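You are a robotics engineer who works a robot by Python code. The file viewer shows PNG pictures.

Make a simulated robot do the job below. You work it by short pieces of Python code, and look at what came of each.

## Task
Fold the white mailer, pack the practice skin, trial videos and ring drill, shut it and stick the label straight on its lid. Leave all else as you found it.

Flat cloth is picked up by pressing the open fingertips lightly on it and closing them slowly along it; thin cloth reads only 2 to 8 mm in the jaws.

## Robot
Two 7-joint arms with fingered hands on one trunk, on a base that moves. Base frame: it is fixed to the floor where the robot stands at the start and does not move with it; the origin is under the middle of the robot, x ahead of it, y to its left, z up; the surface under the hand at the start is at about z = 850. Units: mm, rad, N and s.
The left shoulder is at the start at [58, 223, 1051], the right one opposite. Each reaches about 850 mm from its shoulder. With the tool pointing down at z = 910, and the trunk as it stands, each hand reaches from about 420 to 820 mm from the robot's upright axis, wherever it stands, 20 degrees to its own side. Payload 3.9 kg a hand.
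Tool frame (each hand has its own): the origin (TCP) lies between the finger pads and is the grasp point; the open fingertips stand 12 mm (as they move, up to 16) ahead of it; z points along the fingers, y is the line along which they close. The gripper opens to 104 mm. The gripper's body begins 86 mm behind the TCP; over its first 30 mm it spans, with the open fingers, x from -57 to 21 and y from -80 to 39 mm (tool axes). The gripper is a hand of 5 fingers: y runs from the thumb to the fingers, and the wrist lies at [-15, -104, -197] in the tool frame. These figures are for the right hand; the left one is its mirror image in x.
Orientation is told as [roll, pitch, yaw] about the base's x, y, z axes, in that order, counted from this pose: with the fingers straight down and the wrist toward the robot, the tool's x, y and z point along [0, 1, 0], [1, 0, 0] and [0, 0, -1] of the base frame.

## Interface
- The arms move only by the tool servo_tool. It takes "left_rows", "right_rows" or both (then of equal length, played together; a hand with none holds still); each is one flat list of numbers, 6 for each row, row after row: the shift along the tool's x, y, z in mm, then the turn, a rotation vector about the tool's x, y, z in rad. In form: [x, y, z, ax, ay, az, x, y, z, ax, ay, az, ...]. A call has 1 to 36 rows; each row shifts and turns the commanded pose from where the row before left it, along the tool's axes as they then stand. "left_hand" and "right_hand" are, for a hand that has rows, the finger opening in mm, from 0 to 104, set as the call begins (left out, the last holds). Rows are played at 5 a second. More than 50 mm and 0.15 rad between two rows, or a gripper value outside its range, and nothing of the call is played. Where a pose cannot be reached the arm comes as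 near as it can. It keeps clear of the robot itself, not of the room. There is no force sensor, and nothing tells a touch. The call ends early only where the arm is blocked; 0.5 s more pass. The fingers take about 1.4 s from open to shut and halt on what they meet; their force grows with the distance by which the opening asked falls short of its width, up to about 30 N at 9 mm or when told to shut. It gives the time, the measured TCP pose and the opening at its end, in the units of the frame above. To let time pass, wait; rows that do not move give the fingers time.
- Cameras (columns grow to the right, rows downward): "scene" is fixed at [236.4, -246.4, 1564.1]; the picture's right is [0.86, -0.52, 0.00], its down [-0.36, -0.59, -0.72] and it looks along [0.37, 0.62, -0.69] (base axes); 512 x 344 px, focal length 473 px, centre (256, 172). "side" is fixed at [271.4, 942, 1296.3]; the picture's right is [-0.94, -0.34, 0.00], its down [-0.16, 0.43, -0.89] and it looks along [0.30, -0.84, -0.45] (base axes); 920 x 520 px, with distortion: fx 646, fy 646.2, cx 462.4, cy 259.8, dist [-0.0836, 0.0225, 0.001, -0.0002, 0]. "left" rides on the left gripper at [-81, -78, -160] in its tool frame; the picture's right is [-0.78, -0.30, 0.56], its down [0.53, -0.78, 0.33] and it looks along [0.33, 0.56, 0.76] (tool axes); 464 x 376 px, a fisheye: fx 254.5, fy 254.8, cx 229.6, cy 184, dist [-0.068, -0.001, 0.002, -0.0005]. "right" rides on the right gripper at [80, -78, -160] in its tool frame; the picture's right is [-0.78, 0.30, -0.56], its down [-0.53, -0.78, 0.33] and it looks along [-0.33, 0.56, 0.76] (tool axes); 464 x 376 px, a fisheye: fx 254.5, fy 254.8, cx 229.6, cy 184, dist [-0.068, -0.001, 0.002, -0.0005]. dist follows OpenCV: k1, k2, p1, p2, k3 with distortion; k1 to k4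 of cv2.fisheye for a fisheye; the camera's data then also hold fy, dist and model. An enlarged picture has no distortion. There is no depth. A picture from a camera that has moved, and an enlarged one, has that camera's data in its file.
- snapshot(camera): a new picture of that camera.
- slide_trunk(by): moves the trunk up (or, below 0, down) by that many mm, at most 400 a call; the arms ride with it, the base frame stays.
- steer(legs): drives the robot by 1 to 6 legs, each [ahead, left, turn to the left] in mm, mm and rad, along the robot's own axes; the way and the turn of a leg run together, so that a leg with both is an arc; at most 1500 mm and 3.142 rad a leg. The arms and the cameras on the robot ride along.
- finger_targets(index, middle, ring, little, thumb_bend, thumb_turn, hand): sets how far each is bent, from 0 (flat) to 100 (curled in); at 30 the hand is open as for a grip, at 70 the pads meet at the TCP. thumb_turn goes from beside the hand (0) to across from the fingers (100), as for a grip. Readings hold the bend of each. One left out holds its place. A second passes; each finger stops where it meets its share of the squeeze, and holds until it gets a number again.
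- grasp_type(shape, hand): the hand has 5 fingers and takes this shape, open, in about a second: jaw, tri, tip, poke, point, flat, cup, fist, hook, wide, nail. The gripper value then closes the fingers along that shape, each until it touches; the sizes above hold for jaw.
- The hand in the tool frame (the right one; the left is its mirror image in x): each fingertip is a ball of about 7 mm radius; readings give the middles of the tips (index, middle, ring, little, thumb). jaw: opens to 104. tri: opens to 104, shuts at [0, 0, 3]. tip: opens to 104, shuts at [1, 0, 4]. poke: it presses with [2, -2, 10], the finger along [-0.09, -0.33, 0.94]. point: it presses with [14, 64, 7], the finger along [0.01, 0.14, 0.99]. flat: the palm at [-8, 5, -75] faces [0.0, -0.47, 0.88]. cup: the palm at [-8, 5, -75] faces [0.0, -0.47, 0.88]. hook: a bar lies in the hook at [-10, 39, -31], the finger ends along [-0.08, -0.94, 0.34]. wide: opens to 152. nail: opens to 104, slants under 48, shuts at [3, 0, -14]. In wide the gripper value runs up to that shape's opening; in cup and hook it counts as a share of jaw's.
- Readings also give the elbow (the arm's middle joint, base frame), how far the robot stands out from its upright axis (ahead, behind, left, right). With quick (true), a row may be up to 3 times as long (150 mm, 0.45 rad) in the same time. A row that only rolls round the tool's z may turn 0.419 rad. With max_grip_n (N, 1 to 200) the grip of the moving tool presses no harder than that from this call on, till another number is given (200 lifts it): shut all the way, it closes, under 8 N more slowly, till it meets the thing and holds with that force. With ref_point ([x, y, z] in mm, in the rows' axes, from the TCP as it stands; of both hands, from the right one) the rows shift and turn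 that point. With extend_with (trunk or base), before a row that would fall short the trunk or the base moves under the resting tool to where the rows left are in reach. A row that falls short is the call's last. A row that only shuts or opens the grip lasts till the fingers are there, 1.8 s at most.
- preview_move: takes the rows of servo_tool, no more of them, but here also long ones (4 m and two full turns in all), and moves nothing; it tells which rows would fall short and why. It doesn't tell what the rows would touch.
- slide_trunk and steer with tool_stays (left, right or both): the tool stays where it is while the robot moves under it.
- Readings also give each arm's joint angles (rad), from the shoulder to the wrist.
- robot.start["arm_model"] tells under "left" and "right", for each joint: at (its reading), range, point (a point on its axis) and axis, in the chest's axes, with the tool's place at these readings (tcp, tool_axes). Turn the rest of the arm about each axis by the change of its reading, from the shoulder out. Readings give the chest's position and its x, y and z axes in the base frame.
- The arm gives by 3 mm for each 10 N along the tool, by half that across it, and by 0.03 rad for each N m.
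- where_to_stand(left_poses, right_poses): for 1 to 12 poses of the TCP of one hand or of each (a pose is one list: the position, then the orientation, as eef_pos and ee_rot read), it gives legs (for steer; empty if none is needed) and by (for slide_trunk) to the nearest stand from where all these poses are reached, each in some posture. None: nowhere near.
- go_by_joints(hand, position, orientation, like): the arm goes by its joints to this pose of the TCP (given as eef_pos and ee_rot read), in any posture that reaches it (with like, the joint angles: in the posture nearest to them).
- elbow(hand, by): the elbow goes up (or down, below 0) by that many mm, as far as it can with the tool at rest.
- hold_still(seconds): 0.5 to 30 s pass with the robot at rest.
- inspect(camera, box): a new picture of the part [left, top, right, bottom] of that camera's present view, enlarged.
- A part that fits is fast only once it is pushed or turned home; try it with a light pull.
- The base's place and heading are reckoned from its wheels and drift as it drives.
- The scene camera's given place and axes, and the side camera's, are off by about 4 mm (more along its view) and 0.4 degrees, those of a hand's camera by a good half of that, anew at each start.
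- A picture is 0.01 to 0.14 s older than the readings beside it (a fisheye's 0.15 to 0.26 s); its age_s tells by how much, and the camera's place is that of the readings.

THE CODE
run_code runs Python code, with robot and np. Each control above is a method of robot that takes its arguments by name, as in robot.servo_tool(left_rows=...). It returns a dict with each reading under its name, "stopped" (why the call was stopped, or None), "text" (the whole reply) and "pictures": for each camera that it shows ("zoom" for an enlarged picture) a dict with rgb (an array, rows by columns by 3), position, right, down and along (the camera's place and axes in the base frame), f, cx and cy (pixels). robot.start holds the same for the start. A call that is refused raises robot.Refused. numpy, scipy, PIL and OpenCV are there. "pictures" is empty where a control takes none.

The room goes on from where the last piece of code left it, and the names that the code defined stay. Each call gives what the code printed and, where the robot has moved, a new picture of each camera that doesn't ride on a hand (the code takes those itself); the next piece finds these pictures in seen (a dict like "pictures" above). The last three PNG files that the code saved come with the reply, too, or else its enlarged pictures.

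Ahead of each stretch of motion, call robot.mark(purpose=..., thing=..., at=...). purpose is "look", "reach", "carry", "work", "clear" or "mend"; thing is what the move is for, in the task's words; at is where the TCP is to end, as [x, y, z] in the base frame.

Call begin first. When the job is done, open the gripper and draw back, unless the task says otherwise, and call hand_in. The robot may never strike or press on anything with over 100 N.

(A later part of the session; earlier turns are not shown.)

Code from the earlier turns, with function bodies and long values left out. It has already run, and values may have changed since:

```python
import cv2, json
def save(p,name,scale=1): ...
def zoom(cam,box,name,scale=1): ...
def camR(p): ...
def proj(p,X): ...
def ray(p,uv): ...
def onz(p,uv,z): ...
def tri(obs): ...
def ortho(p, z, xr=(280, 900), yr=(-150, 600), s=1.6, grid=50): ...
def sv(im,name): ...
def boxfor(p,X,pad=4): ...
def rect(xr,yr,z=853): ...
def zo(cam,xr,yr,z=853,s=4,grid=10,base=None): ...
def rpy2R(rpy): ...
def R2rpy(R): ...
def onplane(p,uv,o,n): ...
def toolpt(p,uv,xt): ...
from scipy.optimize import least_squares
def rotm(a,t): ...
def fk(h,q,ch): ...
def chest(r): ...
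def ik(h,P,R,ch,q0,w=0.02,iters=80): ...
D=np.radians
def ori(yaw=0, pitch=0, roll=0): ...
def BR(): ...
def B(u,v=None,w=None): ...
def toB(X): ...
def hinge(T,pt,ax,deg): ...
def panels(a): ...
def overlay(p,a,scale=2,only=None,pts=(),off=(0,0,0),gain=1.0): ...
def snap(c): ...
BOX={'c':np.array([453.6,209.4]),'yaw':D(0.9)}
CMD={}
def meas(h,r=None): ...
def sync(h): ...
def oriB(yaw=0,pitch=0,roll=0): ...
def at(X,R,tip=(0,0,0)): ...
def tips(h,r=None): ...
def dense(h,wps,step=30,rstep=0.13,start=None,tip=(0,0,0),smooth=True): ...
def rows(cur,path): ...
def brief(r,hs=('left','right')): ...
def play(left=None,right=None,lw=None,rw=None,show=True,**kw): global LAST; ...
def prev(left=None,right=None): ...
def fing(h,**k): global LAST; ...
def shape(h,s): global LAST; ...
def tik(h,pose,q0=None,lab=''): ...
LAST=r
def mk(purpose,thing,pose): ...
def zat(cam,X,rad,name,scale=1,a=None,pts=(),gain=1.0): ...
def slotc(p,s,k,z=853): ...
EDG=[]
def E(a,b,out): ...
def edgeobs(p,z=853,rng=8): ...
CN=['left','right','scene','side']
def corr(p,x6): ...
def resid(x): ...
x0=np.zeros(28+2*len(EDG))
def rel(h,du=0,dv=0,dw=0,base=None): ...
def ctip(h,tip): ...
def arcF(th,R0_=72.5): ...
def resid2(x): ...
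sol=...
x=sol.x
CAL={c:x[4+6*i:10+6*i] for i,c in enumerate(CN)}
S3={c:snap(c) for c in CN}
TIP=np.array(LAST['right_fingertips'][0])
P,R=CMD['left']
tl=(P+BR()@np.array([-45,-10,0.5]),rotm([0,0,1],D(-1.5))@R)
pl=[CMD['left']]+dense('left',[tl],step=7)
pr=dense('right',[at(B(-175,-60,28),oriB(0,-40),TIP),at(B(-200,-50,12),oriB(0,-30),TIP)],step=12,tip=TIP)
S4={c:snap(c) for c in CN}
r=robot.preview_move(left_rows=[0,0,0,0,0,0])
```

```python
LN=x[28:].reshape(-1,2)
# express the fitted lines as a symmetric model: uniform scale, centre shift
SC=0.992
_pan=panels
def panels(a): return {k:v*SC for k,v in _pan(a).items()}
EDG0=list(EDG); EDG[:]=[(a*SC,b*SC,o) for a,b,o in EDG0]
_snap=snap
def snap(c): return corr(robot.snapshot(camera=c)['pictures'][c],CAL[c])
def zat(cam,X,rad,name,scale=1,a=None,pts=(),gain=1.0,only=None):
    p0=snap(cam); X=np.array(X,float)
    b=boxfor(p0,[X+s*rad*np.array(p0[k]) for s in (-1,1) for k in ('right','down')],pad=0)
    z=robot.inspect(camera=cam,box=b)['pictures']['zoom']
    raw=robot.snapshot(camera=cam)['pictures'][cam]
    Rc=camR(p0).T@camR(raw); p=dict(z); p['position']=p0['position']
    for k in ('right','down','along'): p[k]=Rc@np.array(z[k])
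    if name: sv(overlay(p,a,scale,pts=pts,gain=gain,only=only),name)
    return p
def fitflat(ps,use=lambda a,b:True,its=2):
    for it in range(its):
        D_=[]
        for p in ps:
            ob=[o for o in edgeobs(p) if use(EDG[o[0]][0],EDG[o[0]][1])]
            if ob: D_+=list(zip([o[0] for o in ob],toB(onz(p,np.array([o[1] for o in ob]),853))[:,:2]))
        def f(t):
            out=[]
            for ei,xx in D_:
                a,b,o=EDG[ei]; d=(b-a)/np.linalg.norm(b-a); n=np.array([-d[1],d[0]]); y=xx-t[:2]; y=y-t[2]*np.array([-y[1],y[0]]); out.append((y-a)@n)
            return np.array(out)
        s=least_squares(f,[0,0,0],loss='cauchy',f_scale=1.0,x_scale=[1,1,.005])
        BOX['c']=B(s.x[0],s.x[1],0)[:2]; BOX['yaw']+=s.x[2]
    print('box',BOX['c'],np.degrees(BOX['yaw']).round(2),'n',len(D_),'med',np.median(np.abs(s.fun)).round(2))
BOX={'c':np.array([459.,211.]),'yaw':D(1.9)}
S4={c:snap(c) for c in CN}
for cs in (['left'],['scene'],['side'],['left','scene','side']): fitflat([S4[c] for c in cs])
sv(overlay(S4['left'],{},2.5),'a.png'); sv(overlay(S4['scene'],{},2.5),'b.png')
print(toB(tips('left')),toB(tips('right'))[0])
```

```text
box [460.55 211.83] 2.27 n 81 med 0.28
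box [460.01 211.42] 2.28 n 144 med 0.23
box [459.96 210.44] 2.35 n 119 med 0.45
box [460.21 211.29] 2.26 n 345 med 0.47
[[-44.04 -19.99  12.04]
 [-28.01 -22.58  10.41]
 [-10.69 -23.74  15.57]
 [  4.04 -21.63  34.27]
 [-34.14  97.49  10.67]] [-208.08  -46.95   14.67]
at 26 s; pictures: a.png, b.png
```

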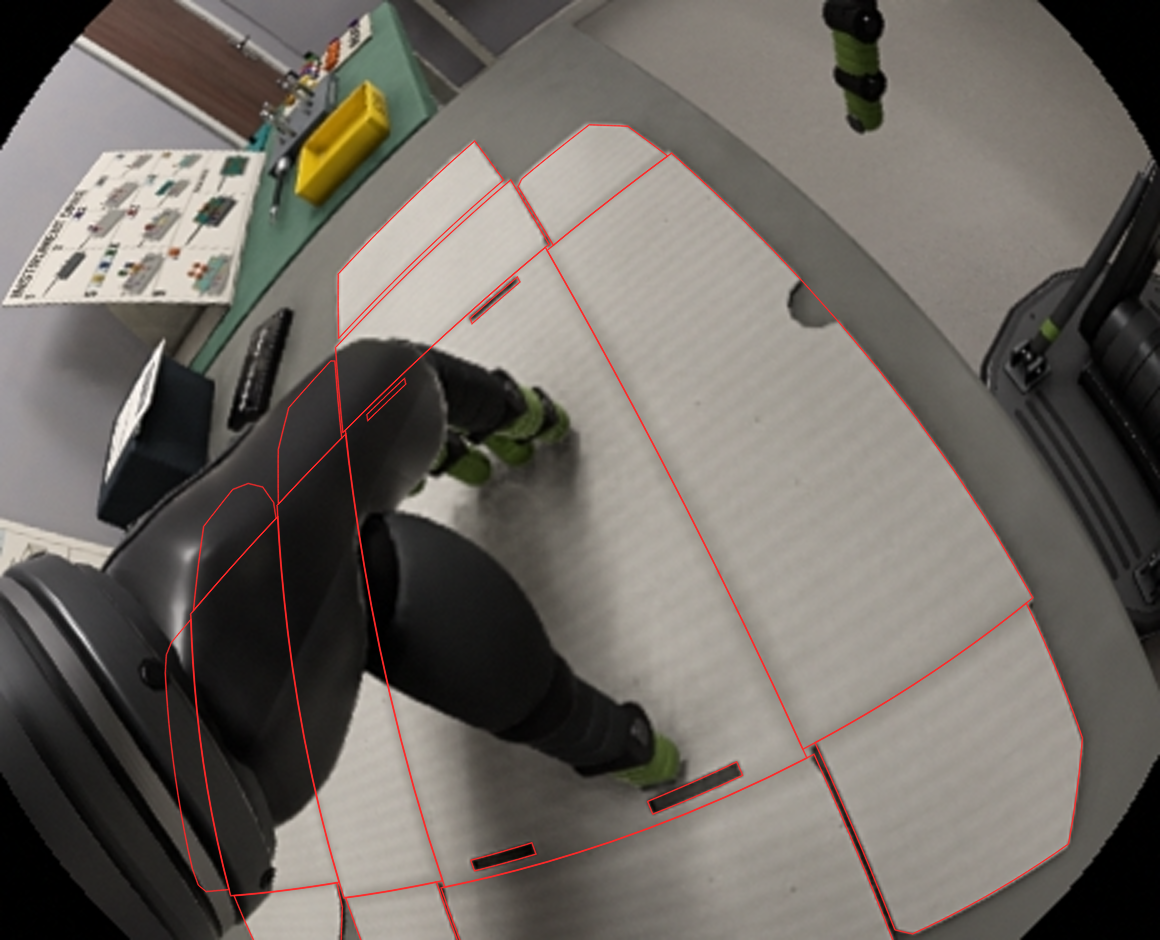

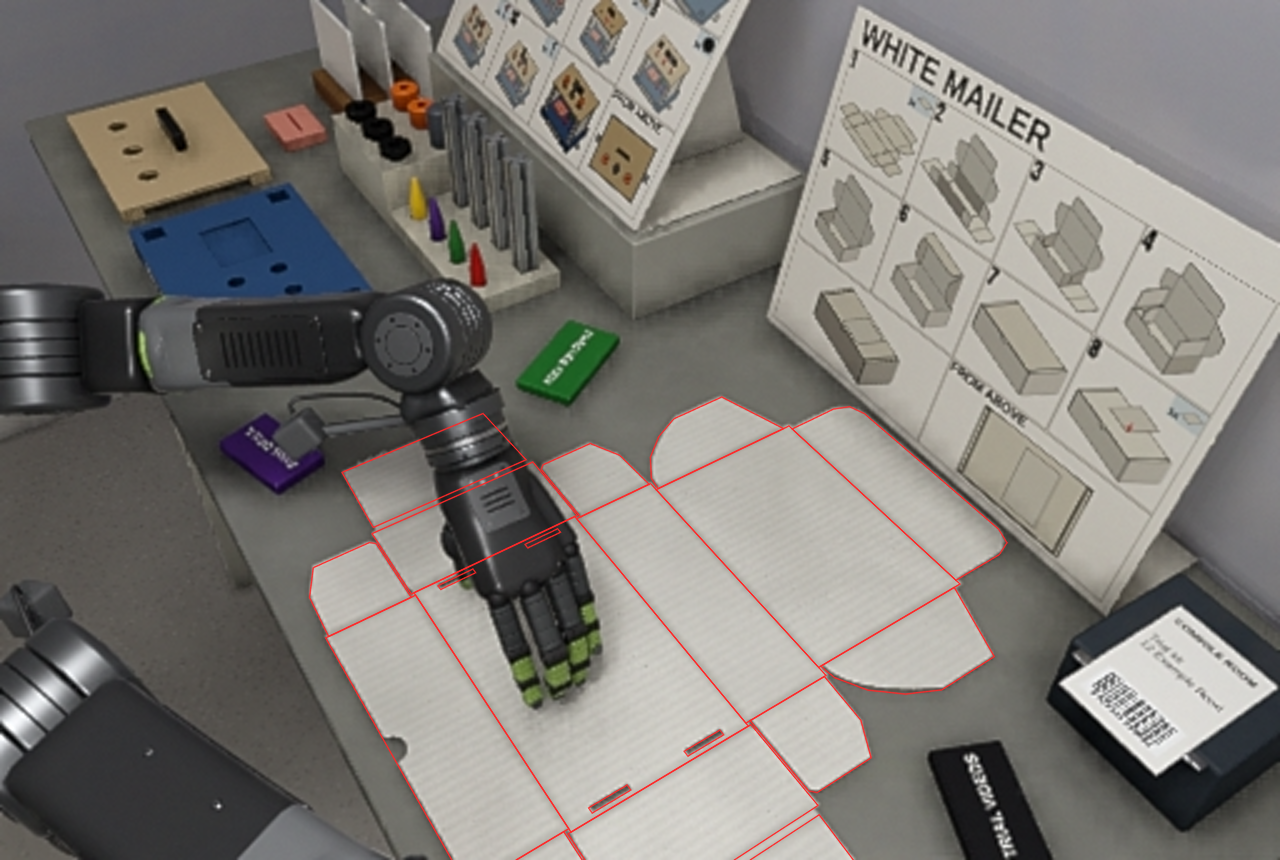

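```python
import re
def resync(h):
    r=robot.preview_move(**{h+'_rows':[0]*6}); m=re.search(r'base frame\): (\[\[.*\]\])',r['text']); T=np.array(json.loads(m.group(1)))
    P,R=CMD[h]; d=(T-(P+np.array(LAST[h+'_fingertips'])@R.T)); print(h,'aim offset',d.mean(0).round(1),d.std(0).round(1)); CMD[h]=(P+d.mean(0),R)
resync('left'); resync('right')
TIP=np.array([12.1,96.8,-25.4]); RF=oriB(0,-35); RH=oriB(-90)
up=(CMD['left'][0]+[0,0,9],CMD['left'][1])
pl=dense('left',[up+(5,),(B(8,12,19),RH,16)])
pr=dense('right',[at(B(-170,-42,16),RF,TIP),at(B(-155,-40,10),RF,TIP)+(8,)],step=12,tip=TIP)
mk('mend','white mailer, front wall',pl[-1])
play(pl,pr)
fing('left',middle=16,ring=16,little=16)
play(dense('left',[(B(8,12,7),RH,4)]),[at(B(-154,-40,8),RF,TIP),at(B(-153,-40,6.5),RF,TIP)])
print(toB(tips('left')),toB(tips('right'))[0],LAST['right_fingertips'][0])
p=zat('left',tips('right')[0],25,'a.png',2,gain=1.3)
```

```text
left aim offset [-1.4  0.1  2.5] [0.4 0.4 0.5]
right aim offset [-0.  -0.1 -0.2] [0.3 0.4 0.4]
t 27.9 stopped None
  left box [ 6.9 12.  18. ] rpy [ -0.1  -0.2 -87.9] meas-cmd [-1.1  0.  -1. ] [-0.2  0.1 -0.2] w 103.9 bend [30.0, 30.0, 30.0, 30.0, 30.0, 97.0] q [ 1.02  0.27 -0.91  1.2   1.36 -1.33 -0.87]
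  right box [-249.9  -51.1   45.5] rpy [ 0.1 35.   2.3] meas-cmd [-1.1  1.   0.8] [ 0. -0.  0.] w 143.5 bend [0.0, 72.0, 72.0, 72.0, 34.0, 97.0] q [ 1.64  0.51 -1.87  2.18  1.4  -1.33  1.65]
left [30.0, 16.0, 16.0, 17.0, 25.0, 97.0] [[-5.6, 57.8, 2.9], [10.5, 81.9, -2.7], [30.4, 78.6, -8.8], [47.2, 66.2, -25.4], [-0.6, -60.0, 2.9]] None
t 29.7 stopped None
  left box [ 9.2 10.7 10.2] rpy [  0.   -0.2 -87.9] meas-cmd [ 1.2 -1.3  3.2] [-0.2 -0.  -0.2] w 104.0 bend [30.0, 16.0, 16.0, 17.0, 34.0, 97.0] q [ 1.01  0.26 -0.91  1.18  1.35 -1.31 -0.9 ]
  right box [-247.   -52.8   40.8] rpy [ 0.1 35.   2.2] meas-cmd [-0.1 -0.7 -0.4] [ 0.  -0.  -0.1] w 143.5 bend [0.0, 72.0, 72.0, 72.0, 34.0, 97.0] q [ 1.63  0.51 -1.87  2.17  1.39 -1.32  1.65]
[[  3.1  -48.34   7.84]
 [ 19.32 -71.68  12.63]
 [ 39.33 -68.02  19.31]
 [ 56.18 -55.61  35.86]
 [  9.23  70.25   9.06]] [-153.03  -40.96    6.76] [12.0, 96.5, -25.9]
at 30 s; pictures: scene, side, a.png
```

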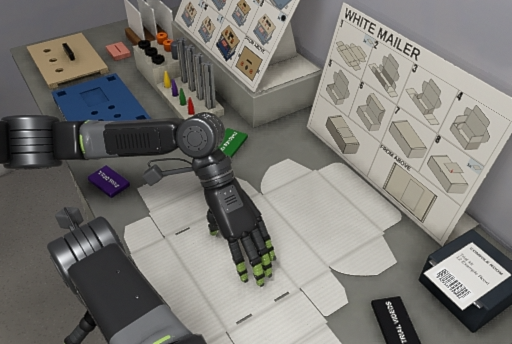

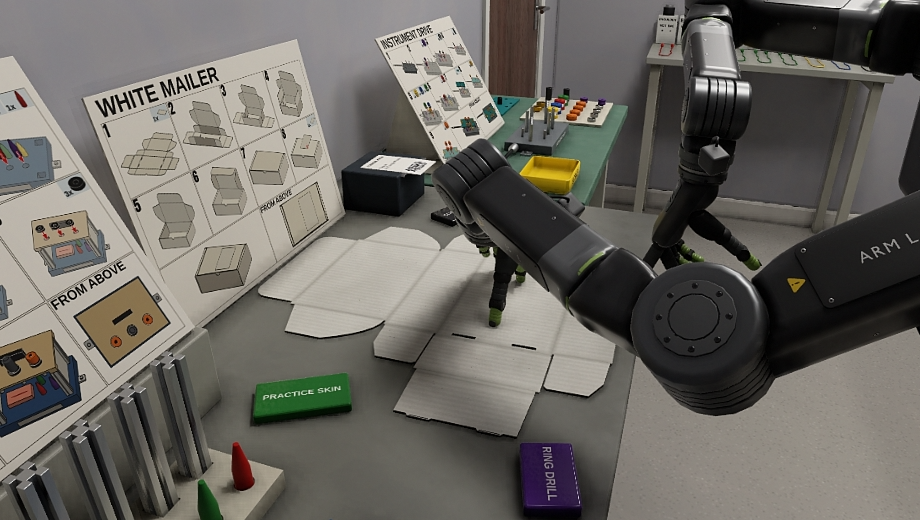

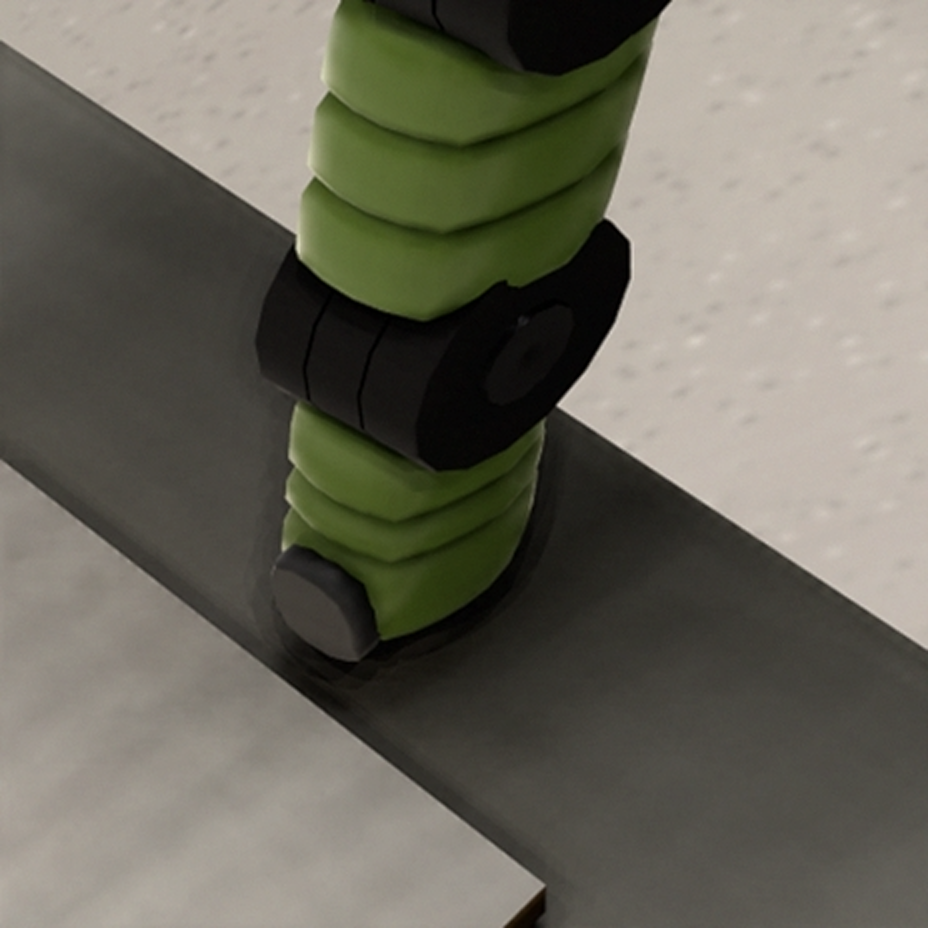

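```python
TIP=np.array([12.0,96.5,-25.9])
def stickF(th,pre=3.5):
    t=D(th); return np.array([-70.7-(71.9-pre)*np.cos(t)-5.9,-40,2.9+(71.9-pre)*np.sin(t)+3.2])
pr=[at(B(-150,-40,6),RF,TIP),at(B(-147,-40,6),RF,TIP)]+[at(B(stickF(t)),RF,TIP) for t in (0,3,7,12,18,25,33,42,51,60)]
pl=[rel('left',dw=-2)]
mk('work','white mailer, front wall',pr[-1])
play(pl,pr); print(toB(tips('right'))[0],LAST['right_fingertips'][0])
sv(overlay(snap('left'),{'F':60},2.5),'c.png')
```

```text
t 32.6 stopped None
  left box [ 9.2 10.3  9.7] rpy [  0.   -0.2 -87.9] meas-cmd [ 1.2 -1.7  4.7] [-0.2 -0.  -0.2] w 104.8 bend [31.0, 16.0, 16.0, 17.0, 34.0, 98.0] q [ 1.02  0.27 -0.93  1.18  1.37 -1.3  -0.89]
  right box [-205.2  -51.9  101.1] rpy [ 0.1 35.   2.2] meas-cmd [-0.5  0.1  1.6] [ 0.   0.  -0.1] w 143.6 bend [0.0, 72.0, 72.0, 72.0, 34.0, 97.0] q [ 1.74  0.52 -1.78  2.05  1.58 -1.39  1.49]
[-111.58  -40.21   64.83] [11.7, 97.5, -24.0]
at 33 s; pictures: scene, side, c.png
```

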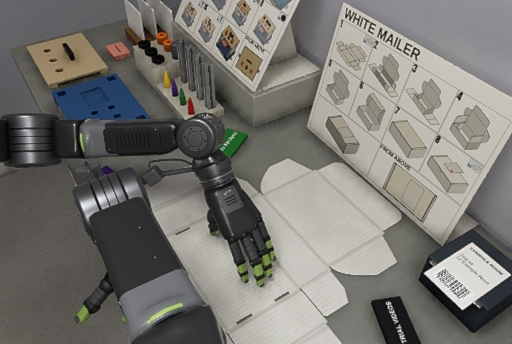

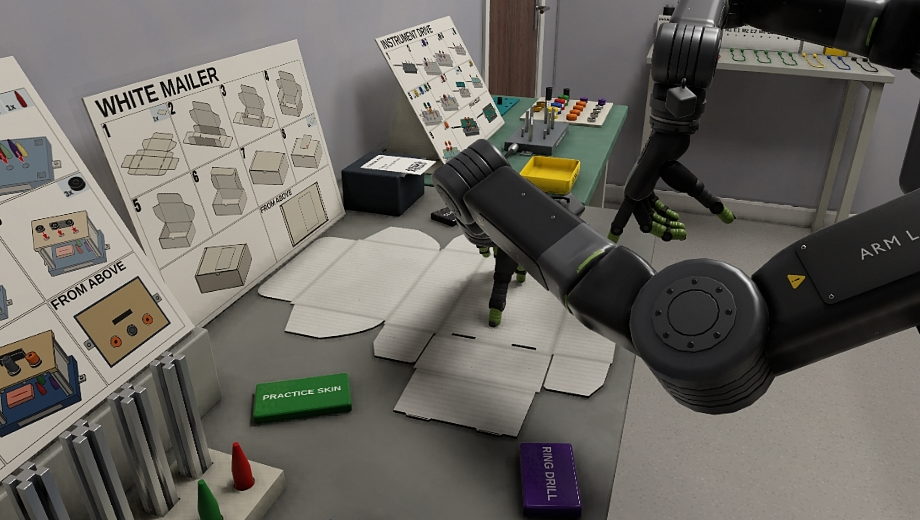

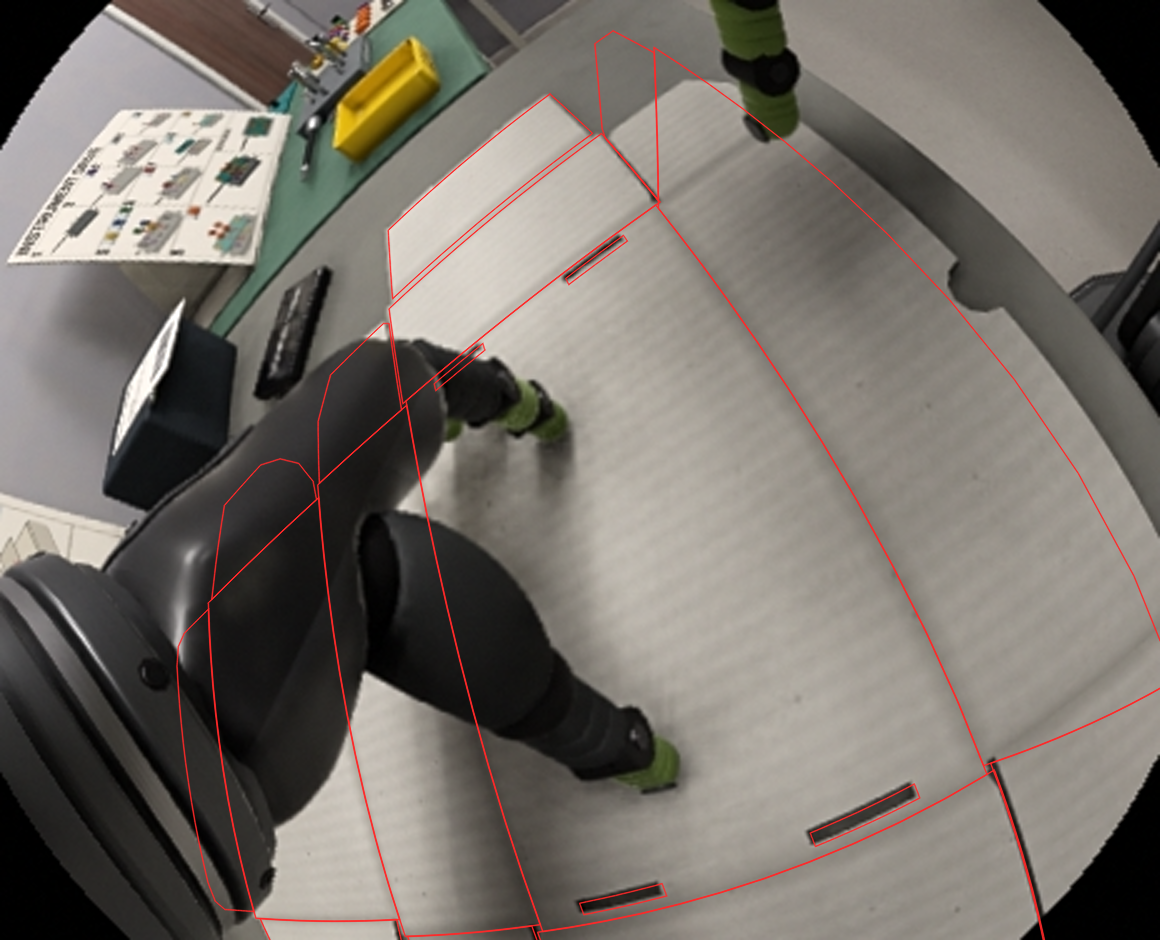

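```python
zat('side',B(-110,160,2),45,'a.png',1.3,a={},only=['eFL'])
zat('left',B(-140,0,2),25,'b.png',2,a={},only=['F'])
zat('right',B(-140,-60,2),70,'c.png',2,a={},only=['F'],gain=1.3)
```

```text
at 33 s; pictures: a.png, b.png, c.png
```

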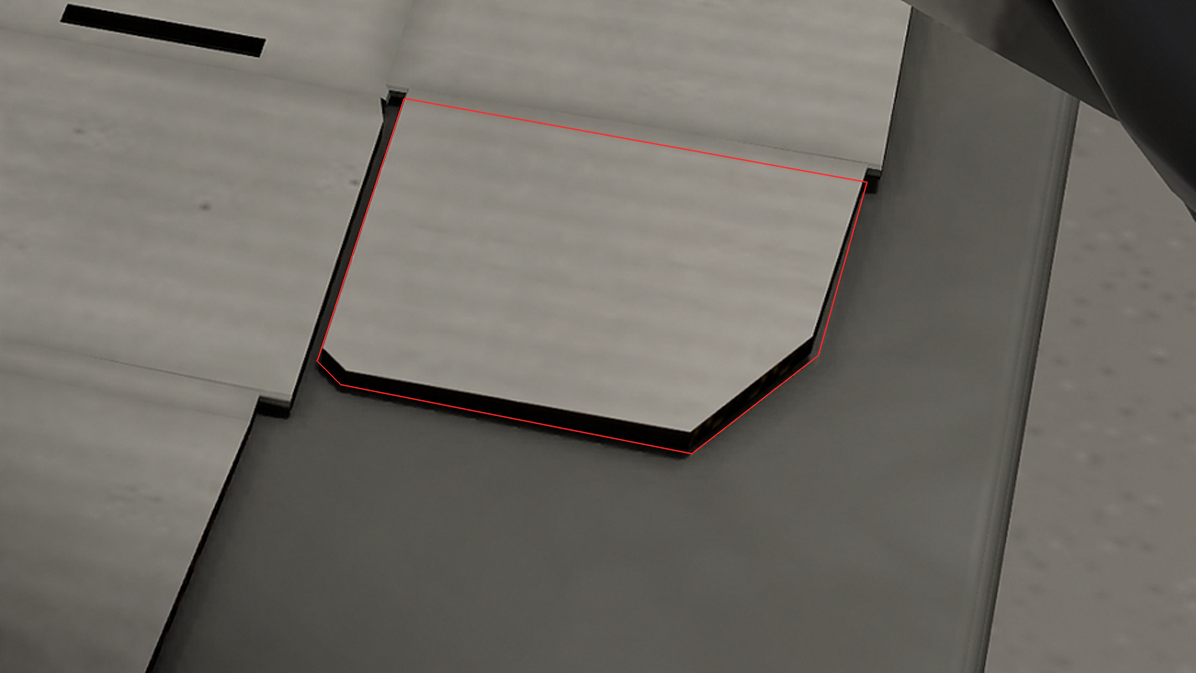

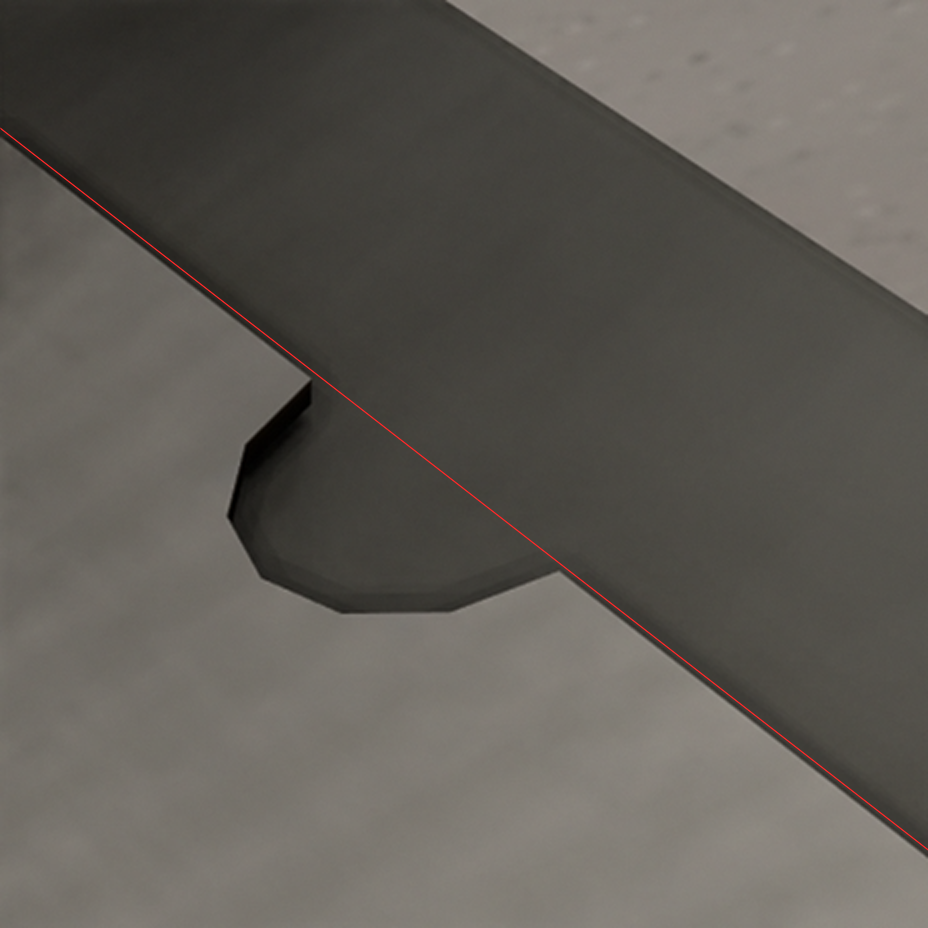

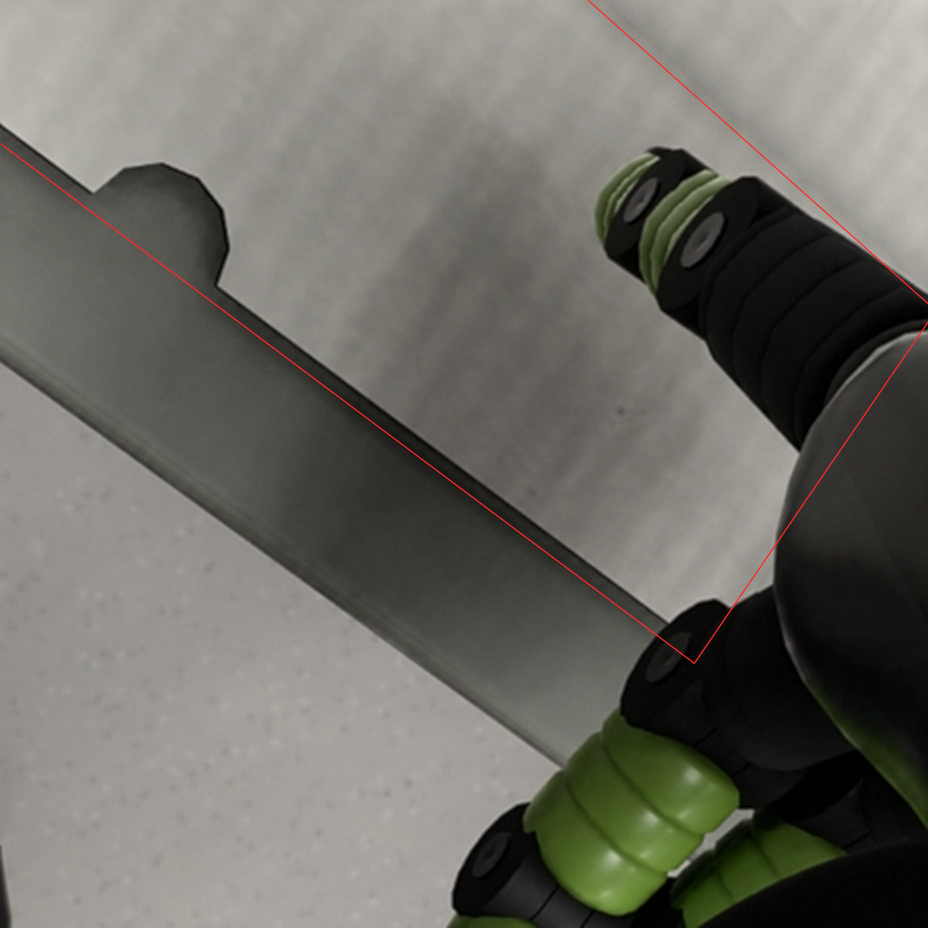

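```python
P,R=CMD['left']
tl=(P+np.array([-28,-18,1.0]),rotm([0,0,1],D(-1.3))@R)
pl=dense('left',[tl],step=6)
pr=dense('right',[at(B(-190,-60,30),RF,TIP)],step=15,tip=TIP)
mk('carry','white mailer',pl[-1])
play(pl,pr)
S5={c:snap(c) for c in CN}
sv(ortho(S5['scene'],853,(240,860),(-100,560),1.6,20),'a.png')
```

```text
t 34.3 stopped None
  left box [-18.6  -6.   10.1] rpy [  0.3  -0.4 -88.8] meas-cmd [ 2.1 -1.1  4.1] [-0.4 -0.3  0.2] w 105.2 bend [31.0, 16.0, 16.0, 17.0, 34.0, 99.0] q [ 0.98  0.28 -0.95  1.31  1.34 -1.29 -0.81]
  right box [-283.4  -72.5   64.6] rpy [-0.1 35.   2.3] meas-cmd [ 0.5 -0.5  0.5] [-0.   0.   0.1] w 143.6 bend [0.0, 72.0, 72.0, 72.0, 34.0, 97.0] q [ 1.67  0.59 -1.85  2.34  1.41 -1.36  1.72]
at 34 s; pictures: scene, side, a.png
```

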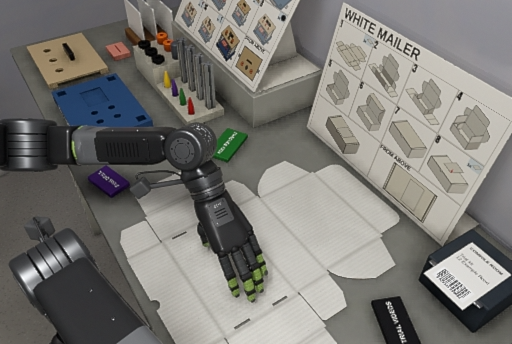

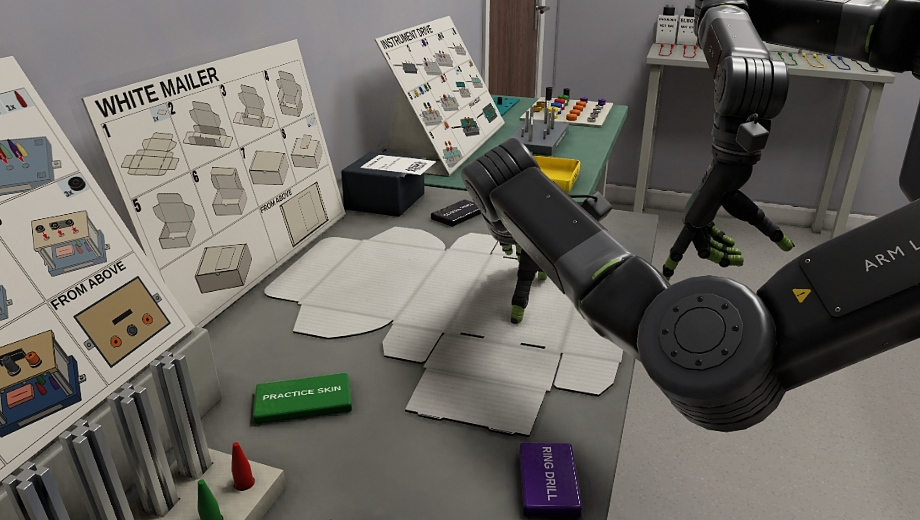

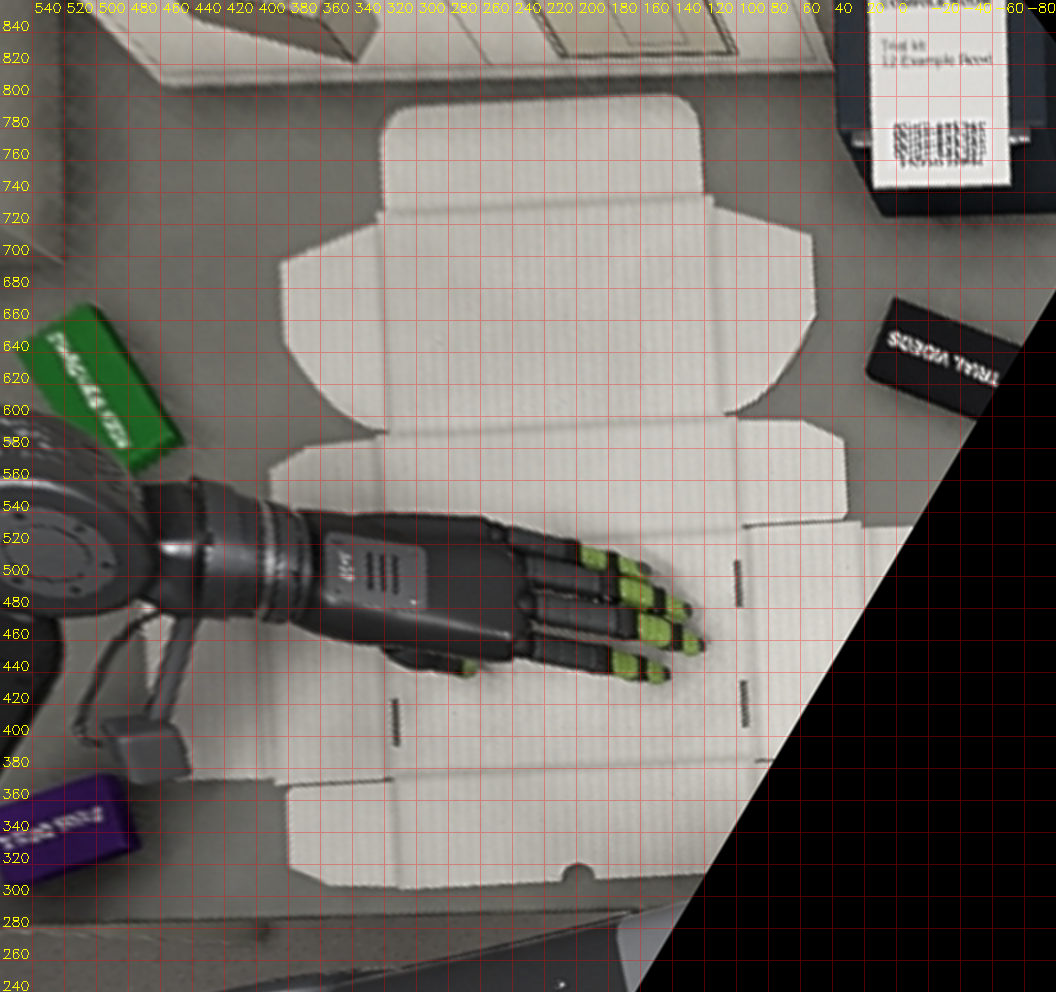

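```python
BOX['c']=np.array([453.,208.5]); BOX['yaw']=D(2.8)
fitflat([S5[c] for c in ('left','scene','side')],its=3)
resync('left'); resync('right')
THL=np.array([0.0,-59.7,2.2]); RLh=oriB(-90,7); RRh=oriB(0,-42)
up=(CMD['left'][0]+[0,0,14],CMD['left'][1])
pl=dense('left',[up+(8,),at(B(70,165,28),RLh,THL),at(B(86,192,18),RLh,THL)+(12,),at(B(86,192,8.6),RLh,THL)+(4,)],tip=THL,step=22)
pr=dense('right',[at(B(-60,-140,50),oriB(0,-38),TIP),at(B(85,-191,20),RRh,TIP),at(B(85,-191,7.0),RRh,TIP)+(4,)],tip=TIP,step=35)
print(len(pl),len(pr)); prev(pl,pr)
mk('reach','white mailer',pl[-1])
play(pl,pr); print(toB(tips('left')),toB(tips('right'))[0])
zat('side',tips('left')[4],35,'a.png',1.3,a={})
zat('right',tips('right')[0],35,'b.png',2,a={})
```

```text
box [451.69 205.72] 2.9 n 342 med 0.41
left aim offset [ 0.1 -0.5 -0.6] [0.3 0.2 0.3]
right aim offset [ 0.3  0.1 -0. ] [0.4 0.4 0.5]
15 14
every row is in reach
left fingertips at the last pose, as now bent (base frame): [[529.0, 284.0, 874.0], [546.0, 262.0, 881.0], [565.0, 267.0, 886.0], [581.0, 283.0, 901.0], [530.0, 404.0, 860.0]]
right fingertips at the last pose, as now bent (base frame): [[546.0, 19.0, 856.0], [461.0, -8.0, 901.0], [464.0, -24.0, 903.0], [473.0, -37.0, 910.0], [413.0, 1.0, 941.0]]
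t 37.7 stopped None
  left box [ 85.4 132.6  18.6] rpy [ -0.1  -7.  -86.9] meas-cmd [-0.6 -0.4  0.5] [-0.1  0.1  0.2] w 101.4 bend [32.0, 16.0, 16.0, 17.0, 33.0, 98.0] q [ 1.09  0.34 -0.77  0.8   1.55 -1.41 -1.32]
  right box [  -4.  -202.4   52.6] rpy [ 0.2 41.8  3.2] meas-cmd [-0.   0.6  0.3] [ 0.1 -0.2  0.1] w 143.6 bend [0.0, 72.0, 72.0, 72.0, 34.0, 97.0] q [ 1.6   0.51 -1.81  1.11  1.72 -1.42  0.53]
[[ 79.47  75.44  22.45]
 [ 96.18  51.25  30.77]
 [116.17  55.82  36.95]
 [132.92  70.23  51.88]
 [ 84.9  189.88   9.81]] [  84.59 -190.36    5.49]
at 38 s; pictures: scene, side, a.png, b.png
```

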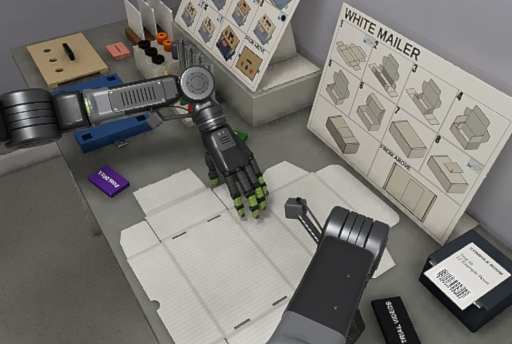

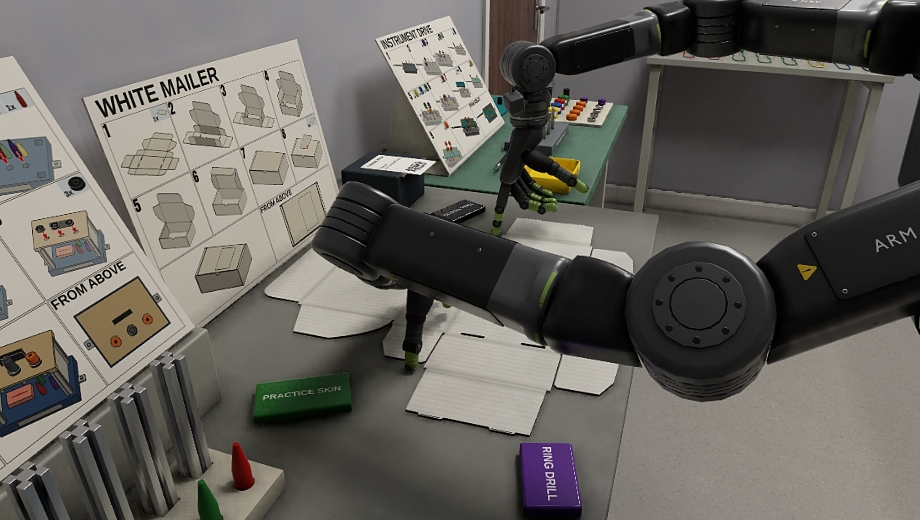

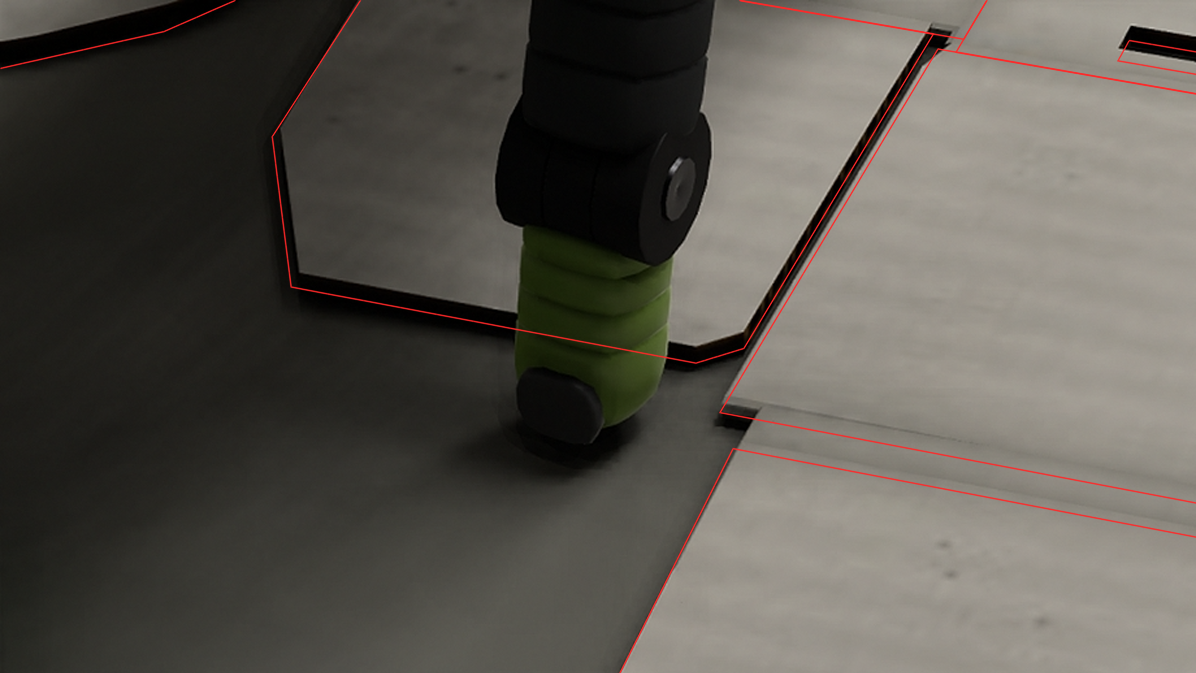

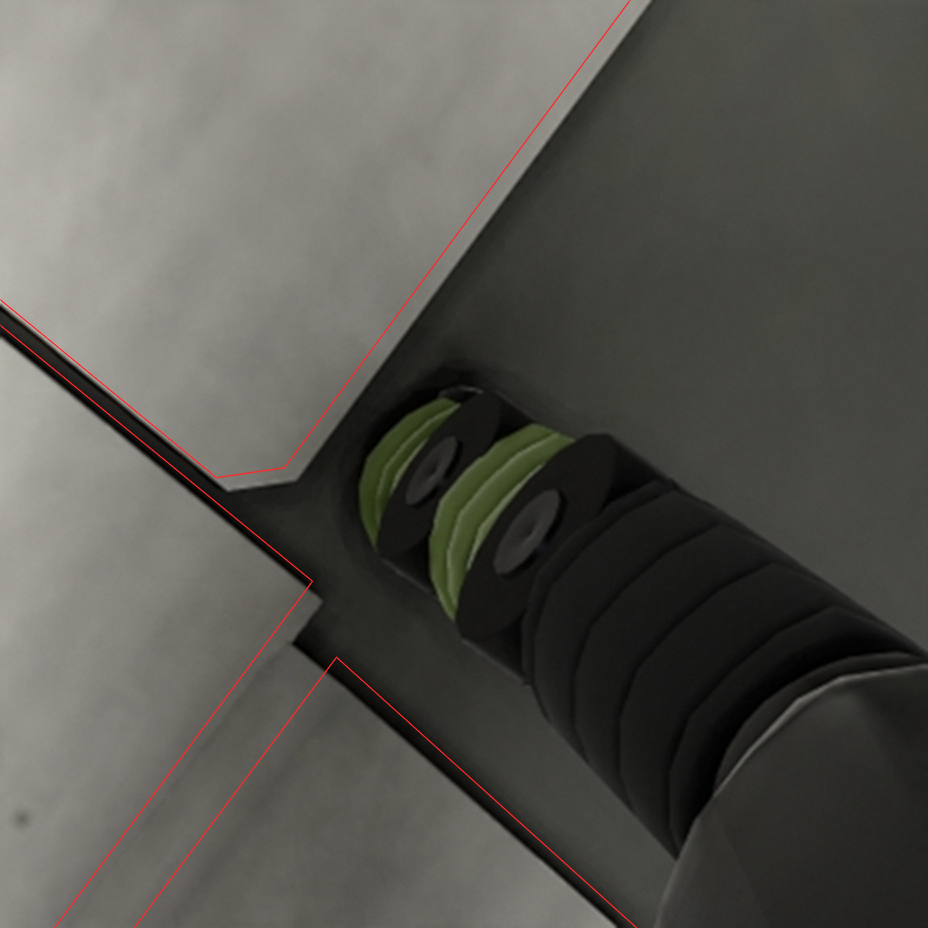

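```python
BOX={'c':np.array([418.,195.7]),'yaw':D(0.9)}
RLh=oriB(-90,7); RRh=oriB(0,-42)
THL=np.array([0.0,-58.0,2.0])
pl=dense('left',[at(B(78.8,185.5,8.4),RLh,THL)],tip=THL,step=7)
pr=dense('right',[at(B(78.1,-187,7.2),RRh,TIP)],tip=TIP,step=100)
n=len(pl); pr=dense('right',[pr[-1]],tip=TIP,step=np.linalg.norm(pr[-1][0]-CMD['right'][0])/(n-.5))
print(len(pl),len(pr))
mk('carry','white mailer',pl[-1])
play(pl,pr)
S5={c:snap(c) for c in CN}; fitflat([S5[c] for c in ('left','scene','side')],its=3)
sv(overlay(S5['scene'],{},2.5),'a.png')
```

```text
6 6
t 39.4 stopped None
  left box [ 78.  128.4  17.6] rpy [ -0.2  -6.9 -88.9] meas-cmd [-0.8  0.2  0.1] [0.1 0.2 0.2] w 102.3 bend [32.0, 16.0, 16.0, 17.0, 33.0, 98.0] q [ 1.01  0.41 -0.79  1.06  1.56 -1.39 -1.2 ]
  right box [ -11.6 -198.7   52.8] rpy [-0.5 41.9  0.6] meas-cmd [-0.7  0.3  0.3] [-0.4 -0.1  0.1] w 145.4 bend [0.0, 72.0, 72.0, 72.0, 34.0, 97.0] q [ 1.64  0.65 -1.85  1.39  1.7  -1.39  0.7 ]
box [426.33 205.51] -1.27 n 372 med 0.75
at 39 s; pictures: scene, side, a.png
```

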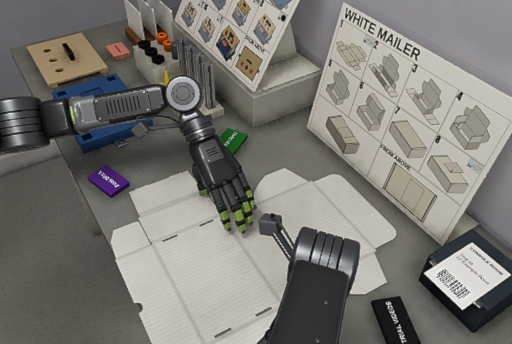

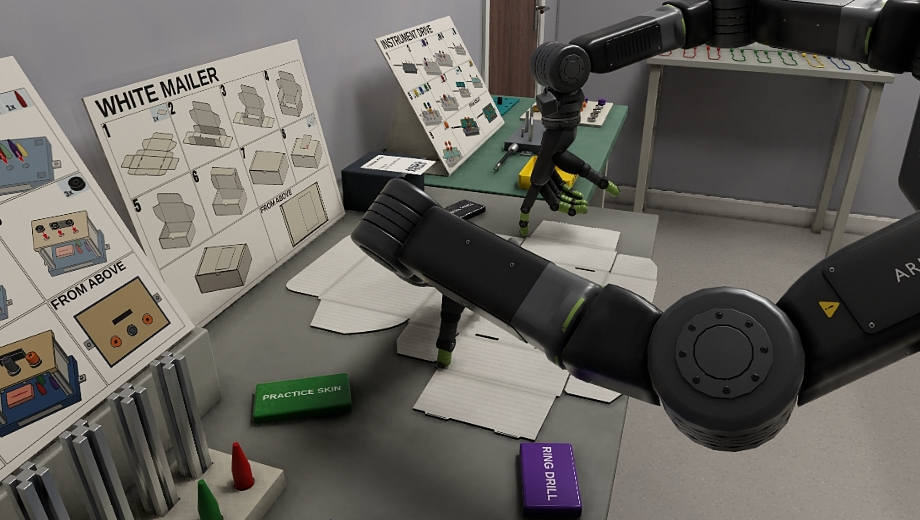

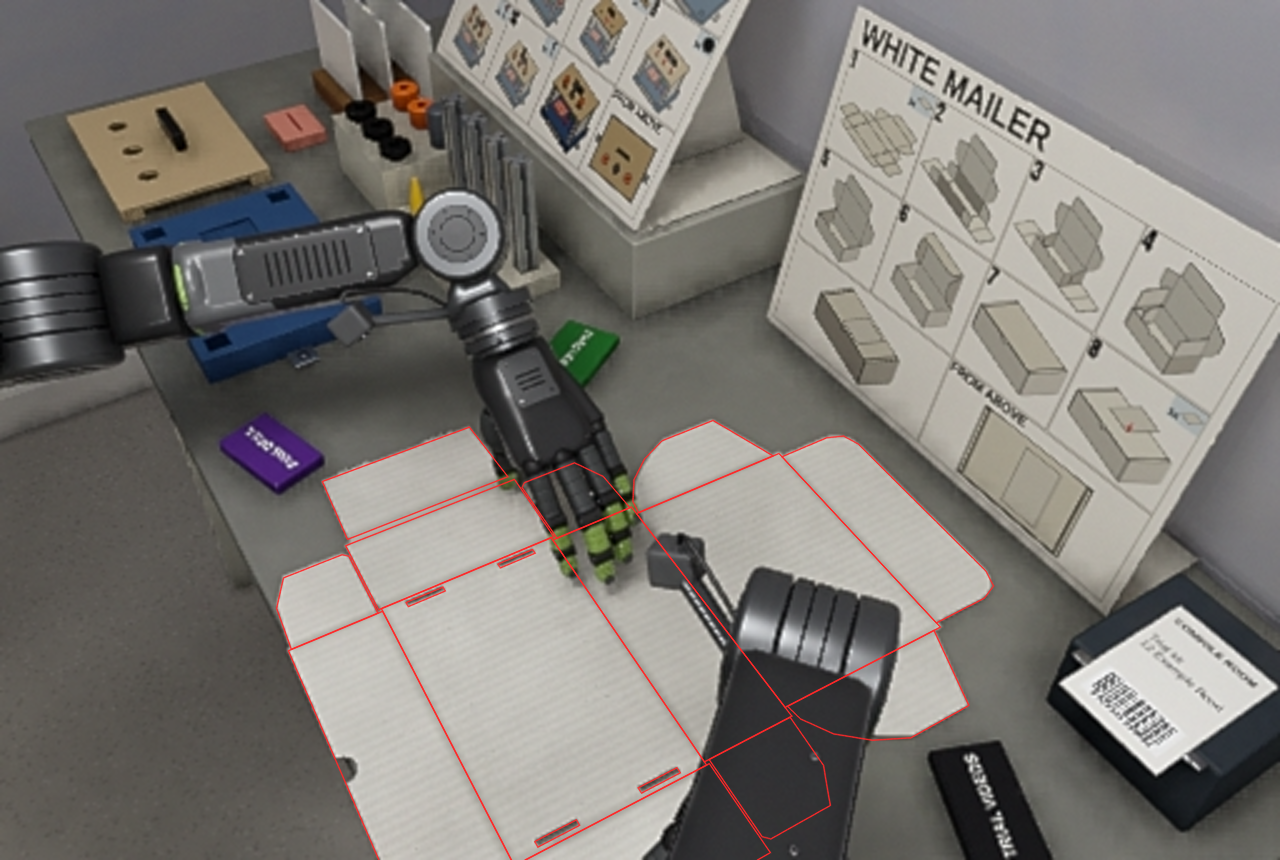

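```python
print(toB(tips('left')),toB(tips('right'))[0],LAST['left_fingertips'],LAST['right_fingertips'][0])
zat('side',tips('left')[4],35,'a.png',1.3)
zat('side',tips('right')[0],35,'b.png',1.3)
sv(ortho(S5['scene'],853,(240,860),(-100,560),1.6,20),'c.png')
```

```text
[[ 61.19  63.89  21.35]
 [ 78.81  40.32  29.58]
 [ 98.63  45.63  35.7 ]
 [114.88  60.63  50.62]
 [ 63.53 179.74   8.17]] [  80.03 -193.61    7.68] [[-6.2, 57.2, 3.2], [10.4, 82.3, -2.1], [30.4, 78.6, -8.8], [47.2, 66.2, -25.4], [1.0, -59.2, 2.3]] [12.1, 99.1, -28.5]
at 39 s; pictures: a.png, b.png, c.png
```

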